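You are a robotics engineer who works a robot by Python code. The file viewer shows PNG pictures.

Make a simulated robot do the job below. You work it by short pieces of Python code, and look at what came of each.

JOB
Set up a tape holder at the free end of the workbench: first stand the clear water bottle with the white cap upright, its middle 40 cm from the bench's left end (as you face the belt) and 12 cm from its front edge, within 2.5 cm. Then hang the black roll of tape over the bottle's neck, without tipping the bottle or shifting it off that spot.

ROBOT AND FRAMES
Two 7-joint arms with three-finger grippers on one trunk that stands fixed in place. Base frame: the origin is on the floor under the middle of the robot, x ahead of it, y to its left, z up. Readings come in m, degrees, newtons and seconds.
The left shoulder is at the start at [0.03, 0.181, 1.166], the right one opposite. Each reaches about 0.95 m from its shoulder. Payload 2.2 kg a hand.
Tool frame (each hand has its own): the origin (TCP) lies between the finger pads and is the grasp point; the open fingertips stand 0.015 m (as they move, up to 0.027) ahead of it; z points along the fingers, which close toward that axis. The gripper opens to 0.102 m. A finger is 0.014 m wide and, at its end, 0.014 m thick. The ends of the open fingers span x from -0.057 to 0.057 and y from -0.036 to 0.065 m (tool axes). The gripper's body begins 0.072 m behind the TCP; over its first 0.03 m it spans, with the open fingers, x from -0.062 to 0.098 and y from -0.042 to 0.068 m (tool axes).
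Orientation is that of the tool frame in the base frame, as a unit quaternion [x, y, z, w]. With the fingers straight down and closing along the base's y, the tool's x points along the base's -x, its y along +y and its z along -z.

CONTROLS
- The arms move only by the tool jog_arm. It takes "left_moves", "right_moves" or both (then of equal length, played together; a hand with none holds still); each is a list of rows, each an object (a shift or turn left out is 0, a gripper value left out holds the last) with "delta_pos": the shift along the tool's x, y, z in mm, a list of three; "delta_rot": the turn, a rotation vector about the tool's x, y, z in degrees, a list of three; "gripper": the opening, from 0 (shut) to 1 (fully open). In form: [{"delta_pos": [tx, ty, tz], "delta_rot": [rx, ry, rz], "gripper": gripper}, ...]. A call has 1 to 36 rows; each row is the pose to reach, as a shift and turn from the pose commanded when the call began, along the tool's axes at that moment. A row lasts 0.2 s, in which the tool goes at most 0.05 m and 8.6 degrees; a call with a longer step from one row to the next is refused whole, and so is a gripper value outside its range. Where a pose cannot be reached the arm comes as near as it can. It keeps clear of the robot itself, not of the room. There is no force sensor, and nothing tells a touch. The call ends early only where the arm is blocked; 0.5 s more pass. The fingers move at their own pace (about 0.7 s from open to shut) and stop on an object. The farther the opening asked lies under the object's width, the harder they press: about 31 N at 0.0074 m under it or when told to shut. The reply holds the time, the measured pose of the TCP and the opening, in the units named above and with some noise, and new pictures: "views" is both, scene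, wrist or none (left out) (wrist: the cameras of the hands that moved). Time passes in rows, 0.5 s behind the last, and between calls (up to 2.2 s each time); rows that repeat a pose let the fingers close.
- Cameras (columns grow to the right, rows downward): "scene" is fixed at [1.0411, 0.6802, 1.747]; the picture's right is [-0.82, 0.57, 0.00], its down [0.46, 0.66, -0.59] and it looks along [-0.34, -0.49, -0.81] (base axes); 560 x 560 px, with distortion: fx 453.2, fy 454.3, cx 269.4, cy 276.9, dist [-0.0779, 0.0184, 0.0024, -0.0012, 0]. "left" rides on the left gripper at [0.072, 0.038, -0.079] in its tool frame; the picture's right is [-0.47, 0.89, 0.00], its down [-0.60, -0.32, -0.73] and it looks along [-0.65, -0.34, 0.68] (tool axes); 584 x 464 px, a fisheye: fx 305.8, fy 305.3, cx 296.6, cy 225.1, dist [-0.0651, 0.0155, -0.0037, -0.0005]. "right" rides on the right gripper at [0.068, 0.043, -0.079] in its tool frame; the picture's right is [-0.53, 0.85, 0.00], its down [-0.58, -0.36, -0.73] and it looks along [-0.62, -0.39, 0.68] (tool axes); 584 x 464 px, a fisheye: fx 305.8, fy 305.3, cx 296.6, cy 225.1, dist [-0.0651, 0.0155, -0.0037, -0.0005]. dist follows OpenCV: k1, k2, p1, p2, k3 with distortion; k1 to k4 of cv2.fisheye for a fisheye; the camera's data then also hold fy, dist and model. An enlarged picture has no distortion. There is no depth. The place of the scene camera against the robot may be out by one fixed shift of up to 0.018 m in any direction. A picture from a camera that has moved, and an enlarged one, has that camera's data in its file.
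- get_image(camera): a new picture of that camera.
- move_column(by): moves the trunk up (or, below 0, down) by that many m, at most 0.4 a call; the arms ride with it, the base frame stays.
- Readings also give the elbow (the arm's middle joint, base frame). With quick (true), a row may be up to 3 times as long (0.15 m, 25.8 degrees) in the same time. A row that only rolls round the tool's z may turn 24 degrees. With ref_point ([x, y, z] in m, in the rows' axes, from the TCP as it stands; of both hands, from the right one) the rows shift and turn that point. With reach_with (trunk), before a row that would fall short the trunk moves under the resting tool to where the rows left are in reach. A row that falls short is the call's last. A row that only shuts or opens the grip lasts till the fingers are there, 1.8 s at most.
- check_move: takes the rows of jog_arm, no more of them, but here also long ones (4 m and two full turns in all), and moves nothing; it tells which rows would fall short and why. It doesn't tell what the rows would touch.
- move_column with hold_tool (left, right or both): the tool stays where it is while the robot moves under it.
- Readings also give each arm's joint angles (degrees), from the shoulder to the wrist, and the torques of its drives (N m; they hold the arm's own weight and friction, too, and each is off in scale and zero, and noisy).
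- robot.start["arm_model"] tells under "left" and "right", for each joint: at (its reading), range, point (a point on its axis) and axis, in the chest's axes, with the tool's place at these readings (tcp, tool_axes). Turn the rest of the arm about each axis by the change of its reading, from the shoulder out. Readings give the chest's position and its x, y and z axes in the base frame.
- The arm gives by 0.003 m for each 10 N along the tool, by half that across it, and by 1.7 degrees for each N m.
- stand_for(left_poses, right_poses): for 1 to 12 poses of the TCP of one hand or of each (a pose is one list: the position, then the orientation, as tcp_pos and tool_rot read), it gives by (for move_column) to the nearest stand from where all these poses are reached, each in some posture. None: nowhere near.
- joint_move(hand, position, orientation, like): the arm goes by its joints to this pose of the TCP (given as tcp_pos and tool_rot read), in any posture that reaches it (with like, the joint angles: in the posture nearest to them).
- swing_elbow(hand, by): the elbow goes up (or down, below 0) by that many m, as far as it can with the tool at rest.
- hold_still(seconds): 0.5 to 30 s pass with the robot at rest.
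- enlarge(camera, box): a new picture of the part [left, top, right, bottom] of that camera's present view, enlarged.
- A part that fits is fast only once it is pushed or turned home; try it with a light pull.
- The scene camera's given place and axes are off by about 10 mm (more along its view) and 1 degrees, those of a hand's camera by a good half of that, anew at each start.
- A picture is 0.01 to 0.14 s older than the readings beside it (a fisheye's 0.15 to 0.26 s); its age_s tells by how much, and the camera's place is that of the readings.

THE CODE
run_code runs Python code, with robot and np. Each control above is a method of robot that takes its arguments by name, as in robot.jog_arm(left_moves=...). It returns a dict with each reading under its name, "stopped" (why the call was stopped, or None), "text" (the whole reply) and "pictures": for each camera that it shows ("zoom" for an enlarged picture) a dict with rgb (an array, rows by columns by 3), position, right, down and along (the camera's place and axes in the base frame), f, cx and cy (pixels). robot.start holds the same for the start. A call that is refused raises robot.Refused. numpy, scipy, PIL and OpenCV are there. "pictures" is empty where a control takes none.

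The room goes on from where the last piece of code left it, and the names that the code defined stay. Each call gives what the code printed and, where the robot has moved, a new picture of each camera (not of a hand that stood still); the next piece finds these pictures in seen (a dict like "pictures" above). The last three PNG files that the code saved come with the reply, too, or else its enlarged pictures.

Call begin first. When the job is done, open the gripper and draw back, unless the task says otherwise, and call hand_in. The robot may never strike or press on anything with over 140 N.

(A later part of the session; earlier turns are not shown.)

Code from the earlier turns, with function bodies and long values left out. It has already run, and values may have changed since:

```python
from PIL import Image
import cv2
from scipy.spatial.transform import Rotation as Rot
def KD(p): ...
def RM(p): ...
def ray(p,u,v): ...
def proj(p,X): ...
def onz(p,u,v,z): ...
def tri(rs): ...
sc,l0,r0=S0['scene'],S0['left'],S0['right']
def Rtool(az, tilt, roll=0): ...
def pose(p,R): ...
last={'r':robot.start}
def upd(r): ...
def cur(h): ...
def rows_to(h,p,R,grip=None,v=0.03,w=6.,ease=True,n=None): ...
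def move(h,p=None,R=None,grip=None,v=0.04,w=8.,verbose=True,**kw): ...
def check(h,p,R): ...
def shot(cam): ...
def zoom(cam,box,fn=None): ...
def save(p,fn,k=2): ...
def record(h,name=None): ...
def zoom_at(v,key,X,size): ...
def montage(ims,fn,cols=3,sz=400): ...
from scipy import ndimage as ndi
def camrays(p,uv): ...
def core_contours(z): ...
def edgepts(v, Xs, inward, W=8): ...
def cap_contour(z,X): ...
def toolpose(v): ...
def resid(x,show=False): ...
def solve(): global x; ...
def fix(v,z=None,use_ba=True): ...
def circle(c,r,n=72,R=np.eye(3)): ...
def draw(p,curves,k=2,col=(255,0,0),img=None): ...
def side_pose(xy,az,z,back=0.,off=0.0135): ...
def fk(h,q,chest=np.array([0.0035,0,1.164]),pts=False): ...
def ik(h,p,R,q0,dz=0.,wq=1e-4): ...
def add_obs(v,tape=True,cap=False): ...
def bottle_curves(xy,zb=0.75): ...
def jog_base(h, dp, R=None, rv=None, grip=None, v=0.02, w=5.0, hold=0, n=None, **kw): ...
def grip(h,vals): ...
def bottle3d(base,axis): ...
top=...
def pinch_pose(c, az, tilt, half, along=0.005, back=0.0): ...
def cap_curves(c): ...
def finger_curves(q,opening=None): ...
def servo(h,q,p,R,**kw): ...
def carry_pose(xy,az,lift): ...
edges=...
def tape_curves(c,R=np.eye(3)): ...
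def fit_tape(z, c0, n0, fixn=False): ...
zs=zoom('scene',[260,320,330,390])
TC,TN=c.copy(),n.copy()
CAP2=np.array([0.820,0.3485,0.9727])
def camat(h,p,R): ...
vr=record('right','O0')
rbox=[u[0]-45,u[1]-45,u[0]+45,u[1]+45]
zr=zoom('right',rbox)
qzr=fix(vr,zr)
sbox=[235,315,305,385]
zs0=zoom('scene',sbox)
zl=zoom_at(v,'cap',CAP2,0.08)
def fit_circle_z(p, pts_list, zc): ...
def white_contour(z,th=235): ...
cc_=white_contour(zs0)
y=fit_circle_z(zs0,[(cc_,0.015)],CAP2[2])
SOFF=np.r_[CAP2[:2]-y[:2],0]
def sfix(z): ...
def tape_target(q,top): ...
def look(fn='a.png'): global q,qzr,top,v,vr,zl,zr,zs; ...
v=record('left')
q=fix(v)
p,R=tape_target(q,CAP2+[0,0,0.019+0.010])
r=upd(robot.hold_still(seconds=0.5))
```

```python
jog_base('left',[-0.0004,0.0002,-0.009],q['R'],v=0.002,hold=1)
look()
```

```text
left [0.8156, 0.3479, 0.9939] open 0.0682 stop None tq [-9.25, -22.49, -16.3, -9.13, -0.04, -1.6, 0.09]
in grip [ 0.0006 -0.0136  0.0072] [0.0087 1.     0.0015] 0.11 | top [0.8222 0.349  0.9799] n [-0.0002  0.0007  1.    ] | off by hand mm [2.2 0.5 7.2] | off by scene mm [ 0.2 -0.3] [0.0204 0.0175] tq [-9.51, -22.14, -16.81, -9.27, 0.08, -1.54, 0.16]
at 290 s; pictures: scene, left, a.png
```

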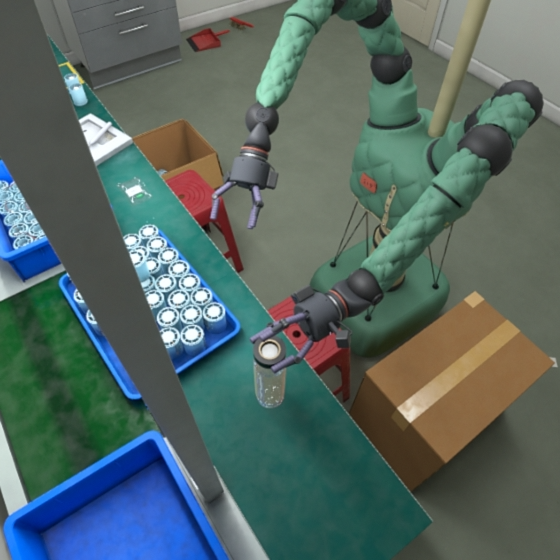

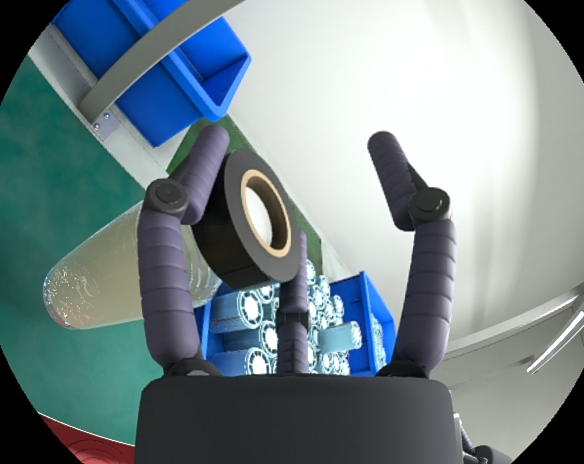

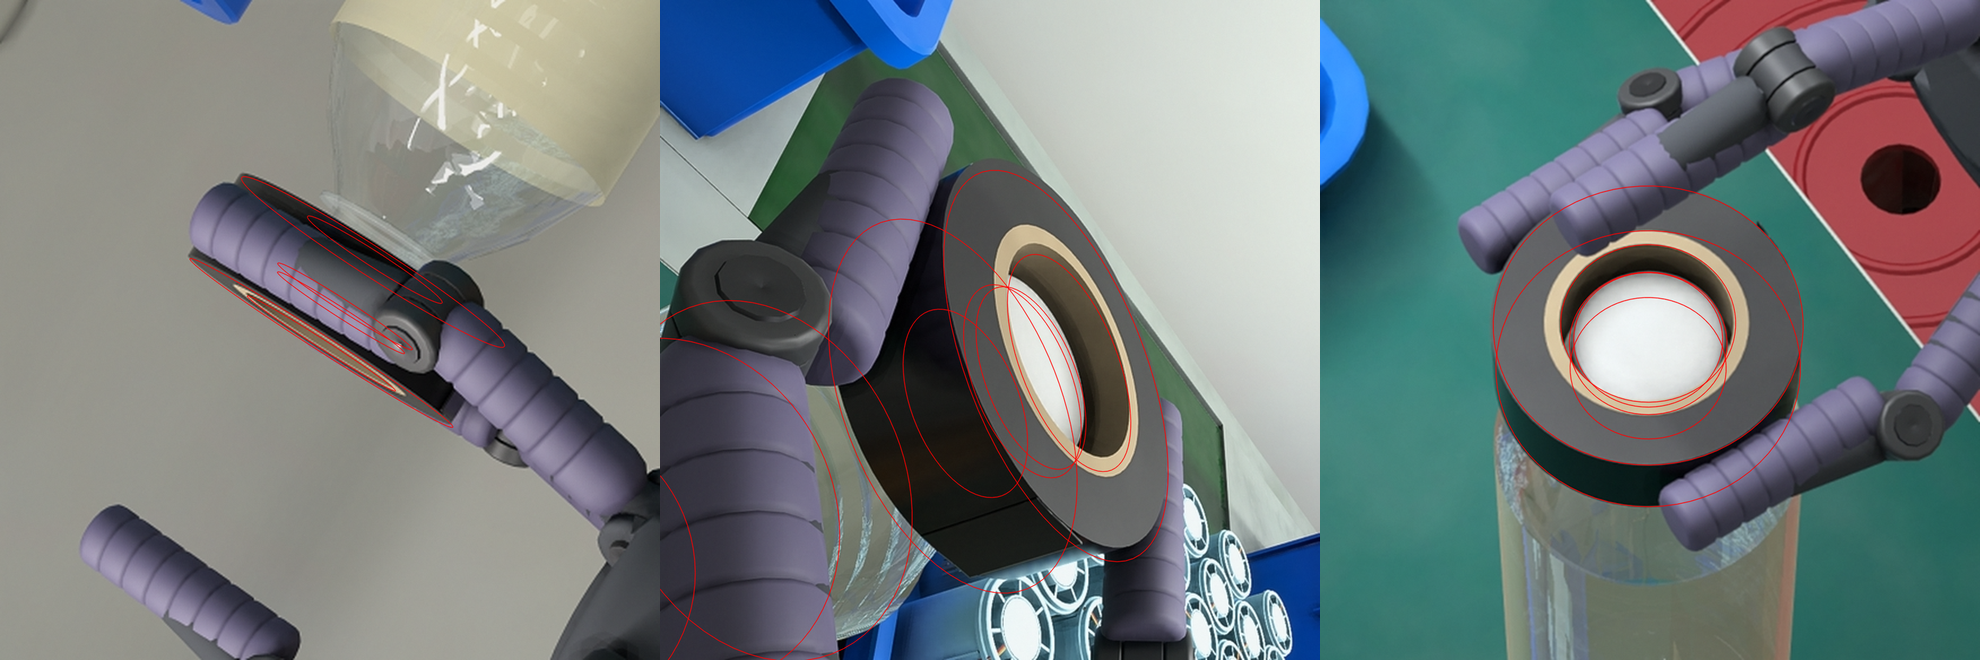

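```python
def tq(n=4):
    return np.mean([upd(robot.hold_still(seconds=0.5))['left_joint torques'] for _ in range(n)],0)
t0=tq(); print('base',t0)
for dz in(0.003,0.003,0.002,0.0015,0.0015):
    jog_base('left',[0,0,-dz],q['R'],v=0.002,hold=1); t=tq(); print('d',np.round(t-t0,2))
    if t[5]-t0[5]>0.22 and t[1]-t0[1]>0.6: print('touch'); break
look()
Image.fromarray(draw(qzr,cap_curves(CAP2))).save('b.png')
```

```text
base [ -8.935  -22.325  -16.8525  -9.05    -0.0275  -1.5575   0.165 ]
left [0.8157, 0.3481, 0.9906] open 0.0682 stop None tq [-8.82, -22.44, -16.48, -8.29, -0.1, -1.63, 0.16]
d [-0.44  0.05  0.15 -0.13  0.01 -0.02  0.04]
left [0.8157, 0.3491, 0.9884] open 0.0682 stop None tq [-9.46, -21.93, -16.33, -8.68, -0.01, -1.57, 0.17]
d [-0.08  0.03  0.66  0.11  0.01  0.03  0.03]
left [0.8159, 0.3494, 0.9849] open 0.0682 stop None tq [-9.13, -22.17, -16.57, -9.32, -0.03, -1.56, 0.2]
d [-0.4   0.19  0.44  0.    0.02 -0.03  0.03]
left [0.8149, 0.3481, 0.9841] open 0.0682 stop None tq [-8.44, -21.57, -15.93, -9.49, 0.03, -1.64, 0.16]
d [-0.47  0.2   0.36 -0.06  0.04 -0.02  0.04]
left [0.8153, 0.3485, 0.9828] open 0.0682 stop None tq [-8.99, -21.9, -17.17, -8.93, -0.05, -1.64, 0.27]
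d [-0.66  0.03  0.29  0.12 -0.04  0.02  0.02]
Traceback (most recent call last):
  File "code44", line 8, in <module>
    look()
    ~~~~^^
  File "code40", line 15, in look
    v=record('left'); q=fix(v); zl=zoom('left',[150,110,350,310]); c,n,e=fit_tape(zl,TC,[0,1,0])
                                                                         ~~~~~~~~^^^^^^^^^^^^^^^
  File "code34", line 4, in fit_tape
    t,Rc=CAL['left']; co,ci=core_contours(z)
                            ~~~~~~~~~~~~~^^^
  File "code9", line 21, in core_contours
    k=max(ch,key=lambda k:cv2.contourArea(cs[k]))
ValueError: max() iterable argument is empty
at 321 s; pictures: scene, left, 388_zoom.png
```

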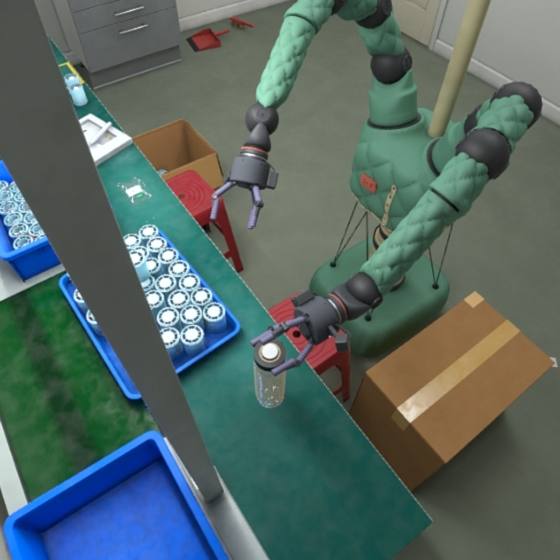

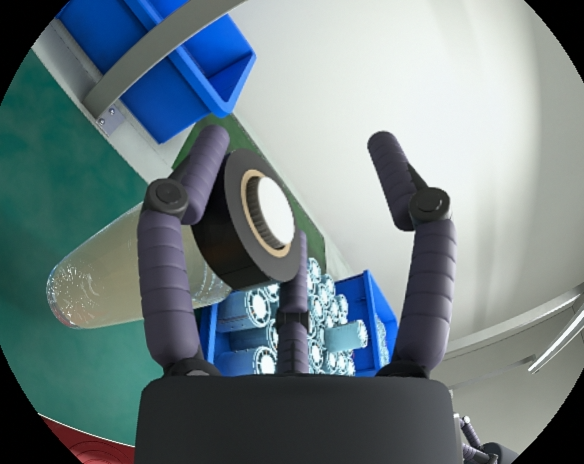

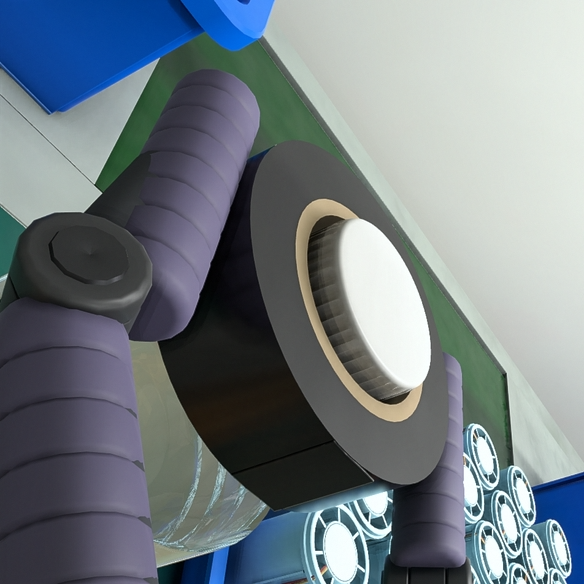

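```python
for dz in(0.0012,0.0012,0.0012):
    jog_base('left',[0,0,-dz],q['R'],v=0.002,hold=1); t=tq(); print('d',np.round(t-t0,2))
    if t[5]-t0[5]>0.15 and t[1]-t0[1]>0.6: print('touch'); break
def look2(fn='a.png'):
    global q,v,vr
    v=record('left'); q=fix(v); zl=zoom('left',[150,110,350,310])
    vr=record('right'); zr=zoom('right',rbox); zs=sfix(zoom('scene',sbox))
    print('tape top by hand',q['P']+q['R']@TC)
    montage([draw(fix(vr,zr),cap_curves(CAP2)[:1]),zl['rgb'],draw(zs,cap_curves(CAP2)[:1])],fn,3,660)
look2()
```

```text
left [0.8162, 0.3477, 0.9814] open 0.0682 stop None tq [-9.26, -22.65, -16.41, -9.09, -0.01, -1.6, 0.21]
d [-0.07  0.12  0.34  0.13 -0.02 -0.02 -0.02]
left [0.8162, 0.3494, 0.9804] open 0.0682 stop None tq [-9.01, -21.69, -16.56, -8.53, 0.07, -1.42, 0.26]
d [0.23 1.73 1.76 1.16 0.04 0.55 0.01]
touch
tape top by hand [0.8228 0.3503 0.9658]
at 336 s; pictures: scene, a.png
```

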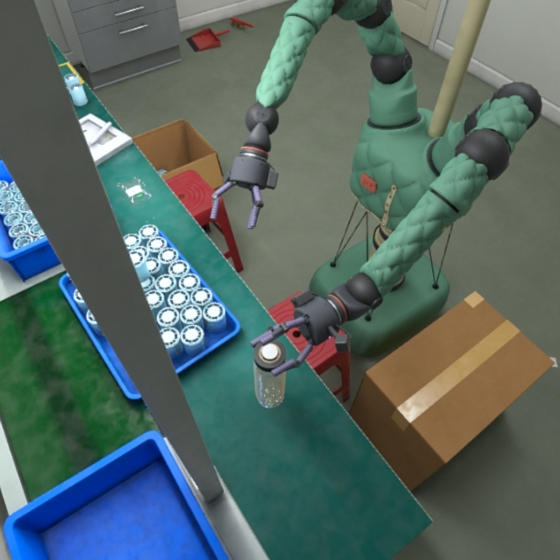

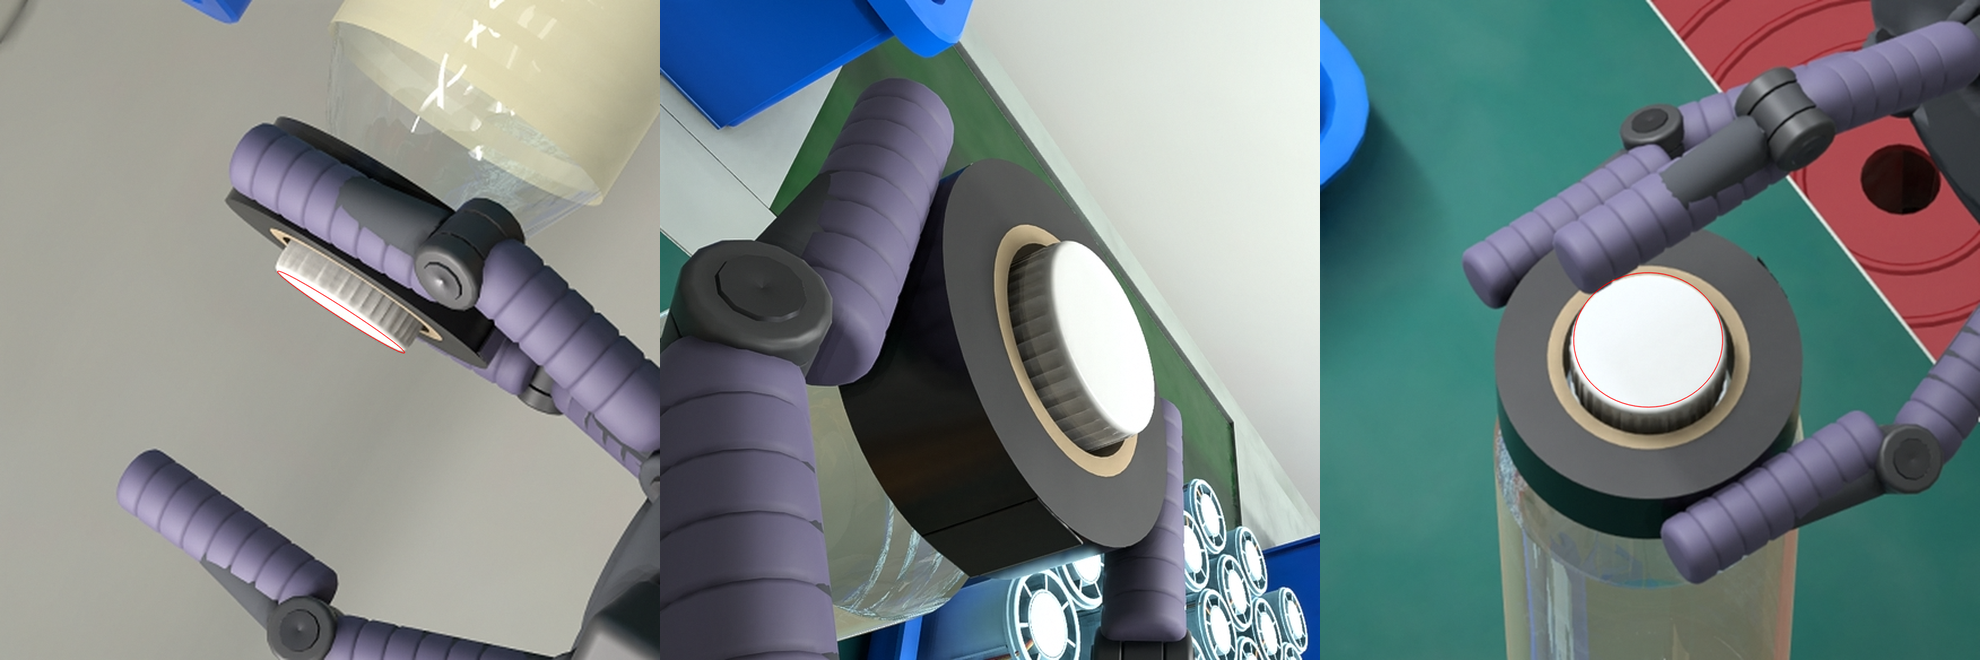

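```python
grip('left',[0.67,0.71,0.75,0.79,0.83,0.87,0.92,0.92])
look2('a.png')
if last['r']['left_opening']>0.088:
    jog_base('left',[-0.06,0,0.003],q['R'],v=0.01)
    jog_base('left',[-0.07,0,0.04],q['R'],v=0.02,grip=1.0)
look2('b.png')
```

```text
open 0.092 None [-9.15, -21.77, -16.12, -8.75, -0.04, -1.45, 0.28]
tape top by hand [0.822  0.349  0.9652]
left [0.7561, 0.349, 0.9839] open 0.092 stop None tq [-7.44, -20.08, -16.04, -8.01, -0.17, -1.35, 0.2]
left [0.6859, 0.3468, 1.0234] open 0.1 stop None tq [-6.38, -17.18, -14.49, -8.14, -0.24, -1.6, 0.29]
tape top by hand [0.6925 0.3485 1.0087]
at 347 s; pictures: scene, left, a.png, b.png
```

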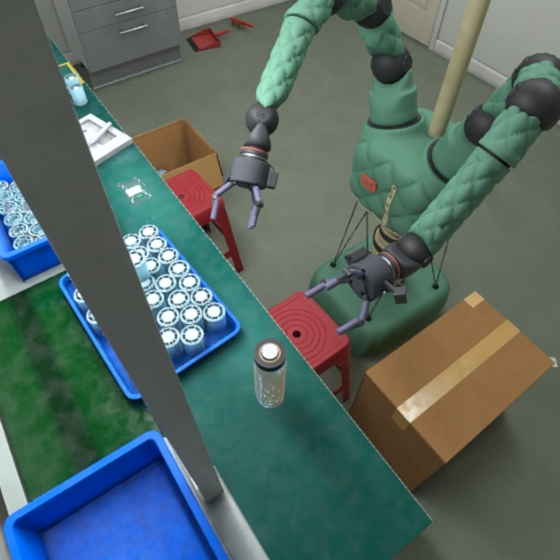

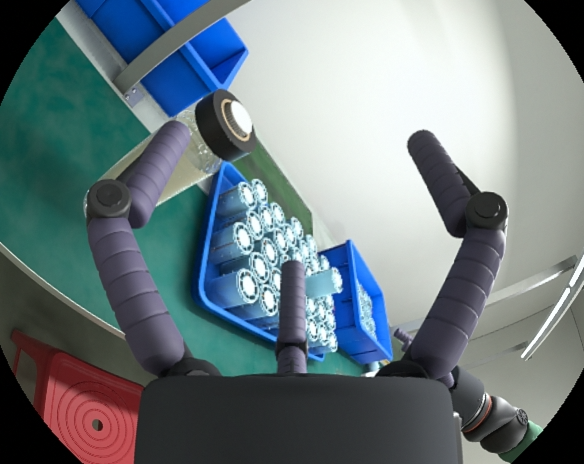

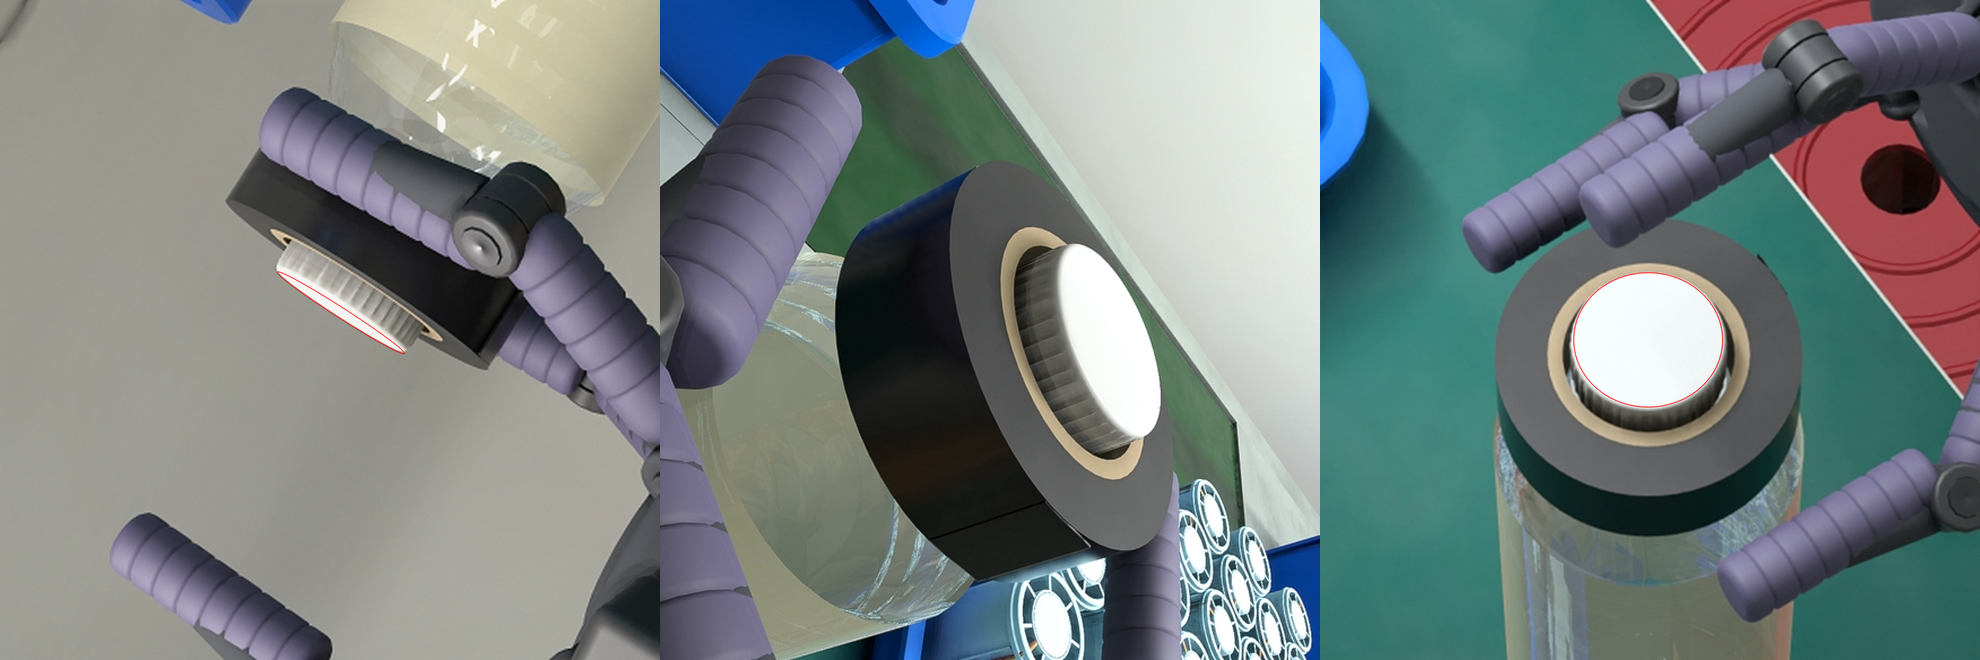

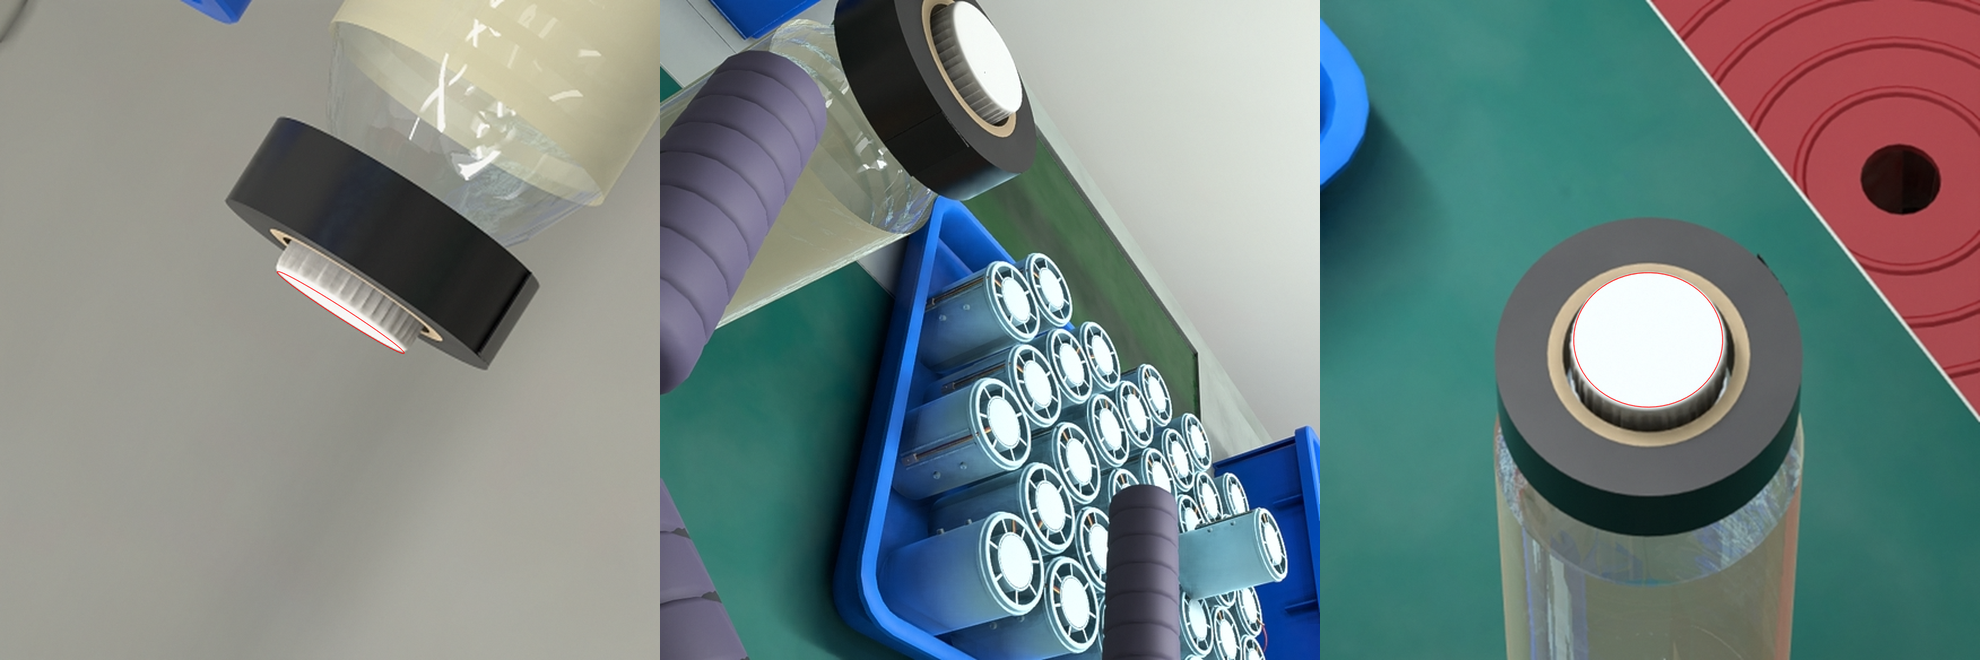

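```python
move('left',[0.60,0.42,1.08],Rtool(10,80,130),v=0.03)
v=record('left'); q=fix(v)
vr=record('right'); qr=fix(vr)
fe=edgepts(q,[np.array([0.702,y,0.75]) for y in np.arange(0.1,0.73,0.015)],[1,0,0]); ee=edgepts(q,[np.array([x_,0.7485,0.75]) for x_ in np.arange(0.72,0.98,0.015)],[0,-1,0])
fx=np.median([onz(q,*u,0.75)[0] for u in fe]); ey=np.median([onz(q,*u,0.75)[1] for u in ee]) if len(ee) else np.nan
z=zoom_at(v,'cap',CAP2,0.08); qz=fix(v,z)
try:
    y=fit_circle_z(qz,[(white_contour(z,215),0.015)],CAP2[2]); print('cap',y,'from front',y[0]-fx,'from left end',ey-y[1],len(fe),len(ee))
except Exception as ex: print('cap fit failed',ex,fx,ey)
montage([draw(q,bottle_curves(CAP2[:2])+edges),draw(qr,bottle_curves(CAP2[:2])+edges),draw(qz,cap_curves(CAP2)[:1])],'a.png',3,660)
move('right',[0.58,-0.22,1.12],Rtool(10,25,-60),v=0.03)
upd(robot.hold_still(seconds=5))
s1=shot('scene'); montage([sc['rgb'],s1['rgb']],'b.png',2,840)
Image.fromarray(draw(sfix(zoom('scene',sbox)),cap_curves(CAP2)[:1],k=1.2)).save('c.png')
```

```text
left at [0.5986 0.4221 1.0784] err mm [-1.4  2.1 -1.6] rot [-0.5  0.  -0.1] open 0.1 stop None
cap [0.8191 0.3486 0.0149] from front 0.11762056860234482 from left end 0.39851255826398974 31 18
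right at [ 0.5801 -0.2187  1.1224] err mm [0.1 1.3 2.4] rot [-0.2  0.   0.1] open 0.0995 stop None
at 359 s; pictures: scene, right, left, a.png, b.png, c.png
```

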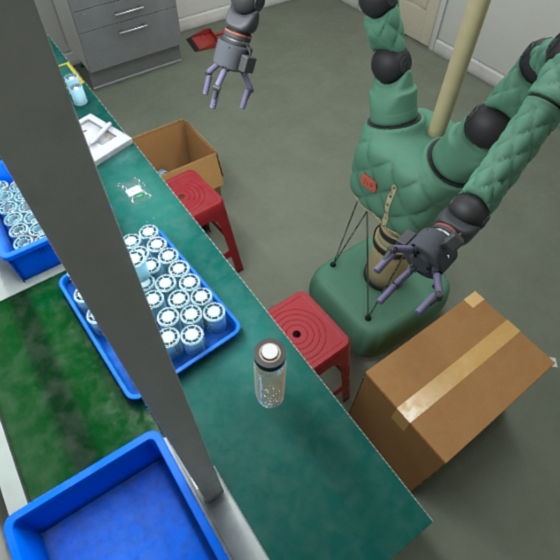

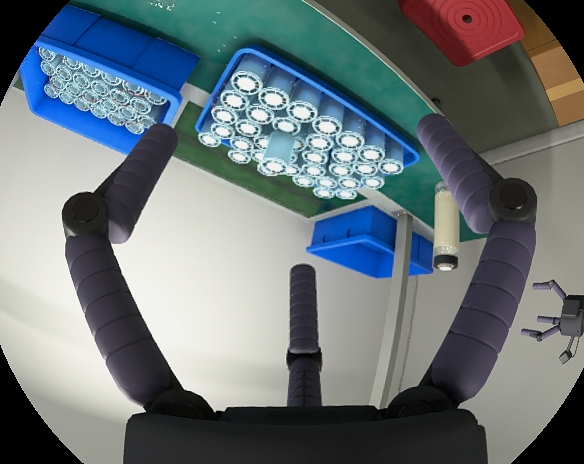

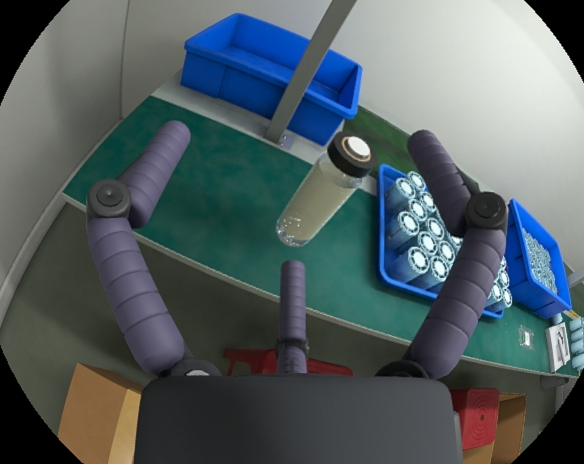

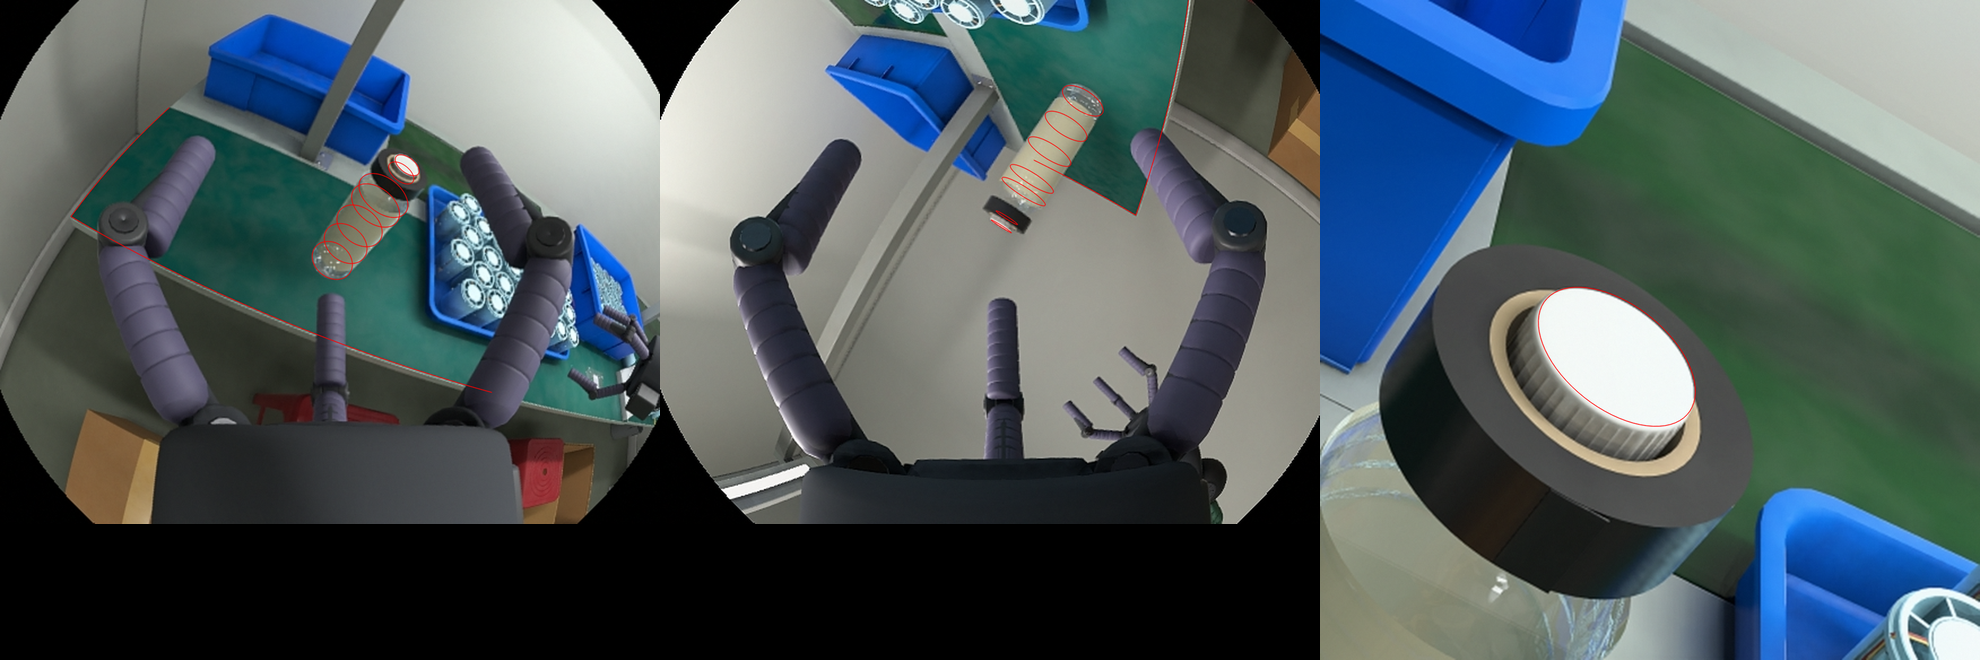

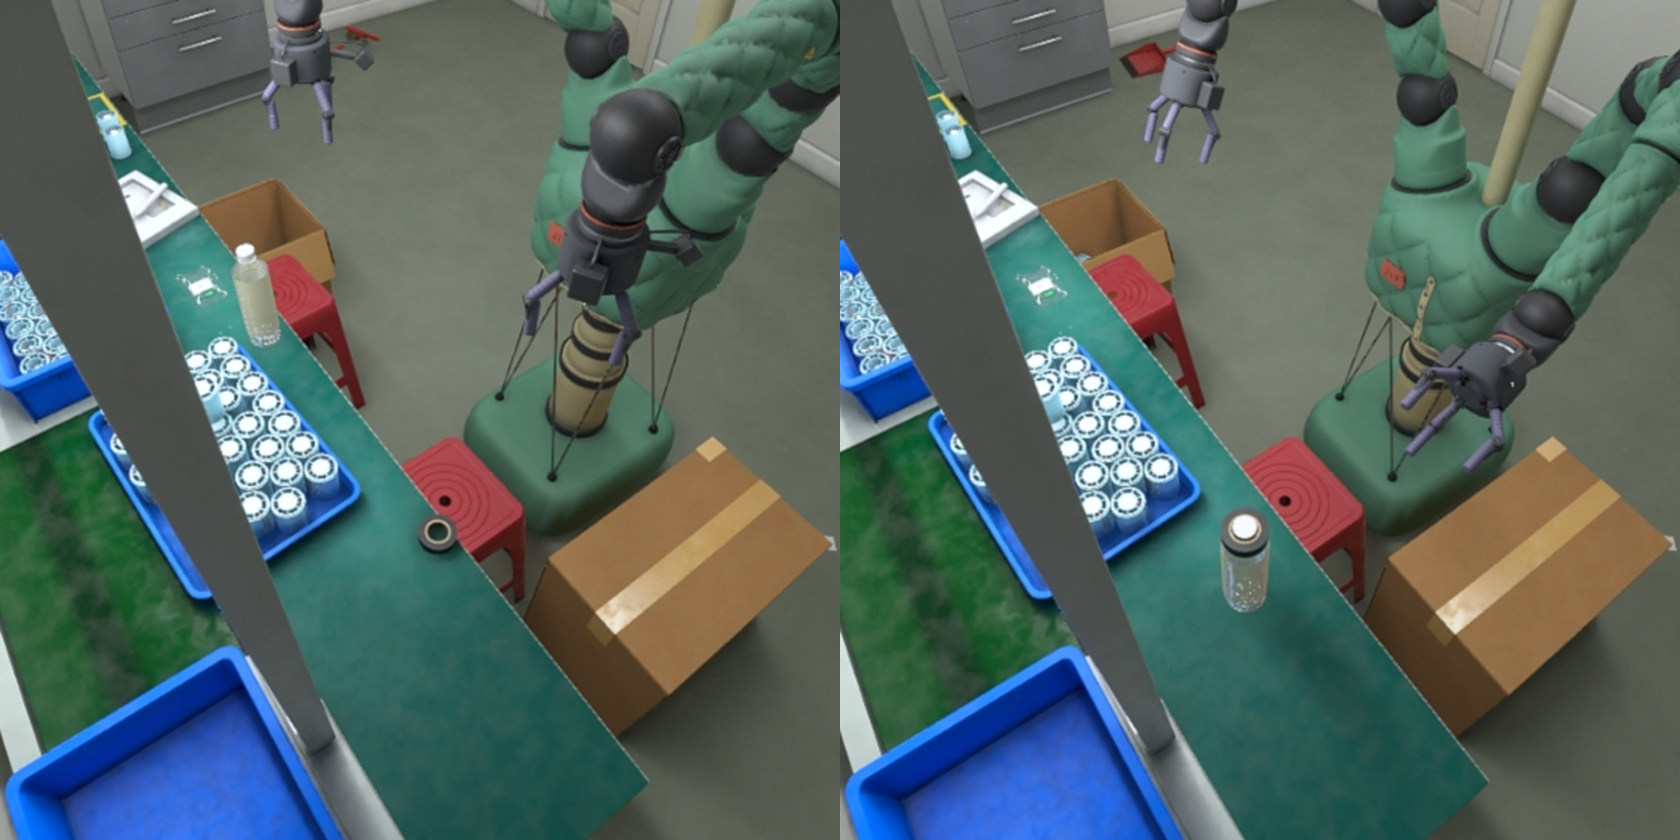

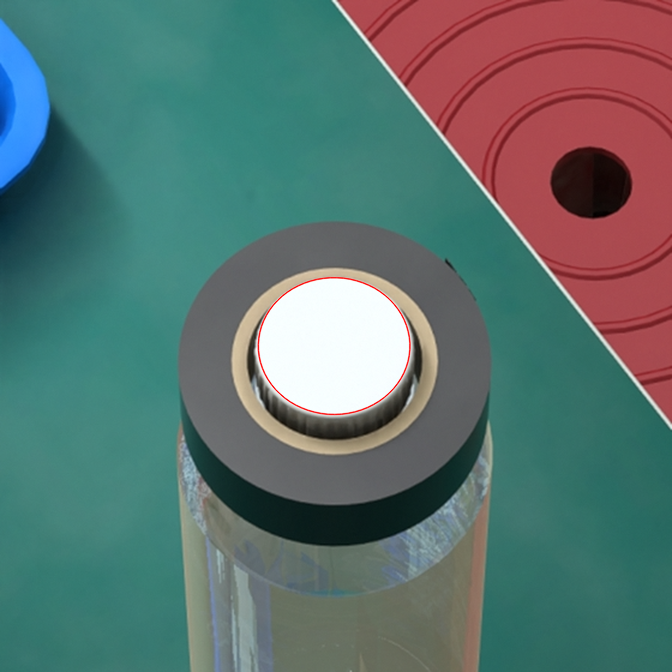

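Request:
hand_in()

```text
Handed in.
```

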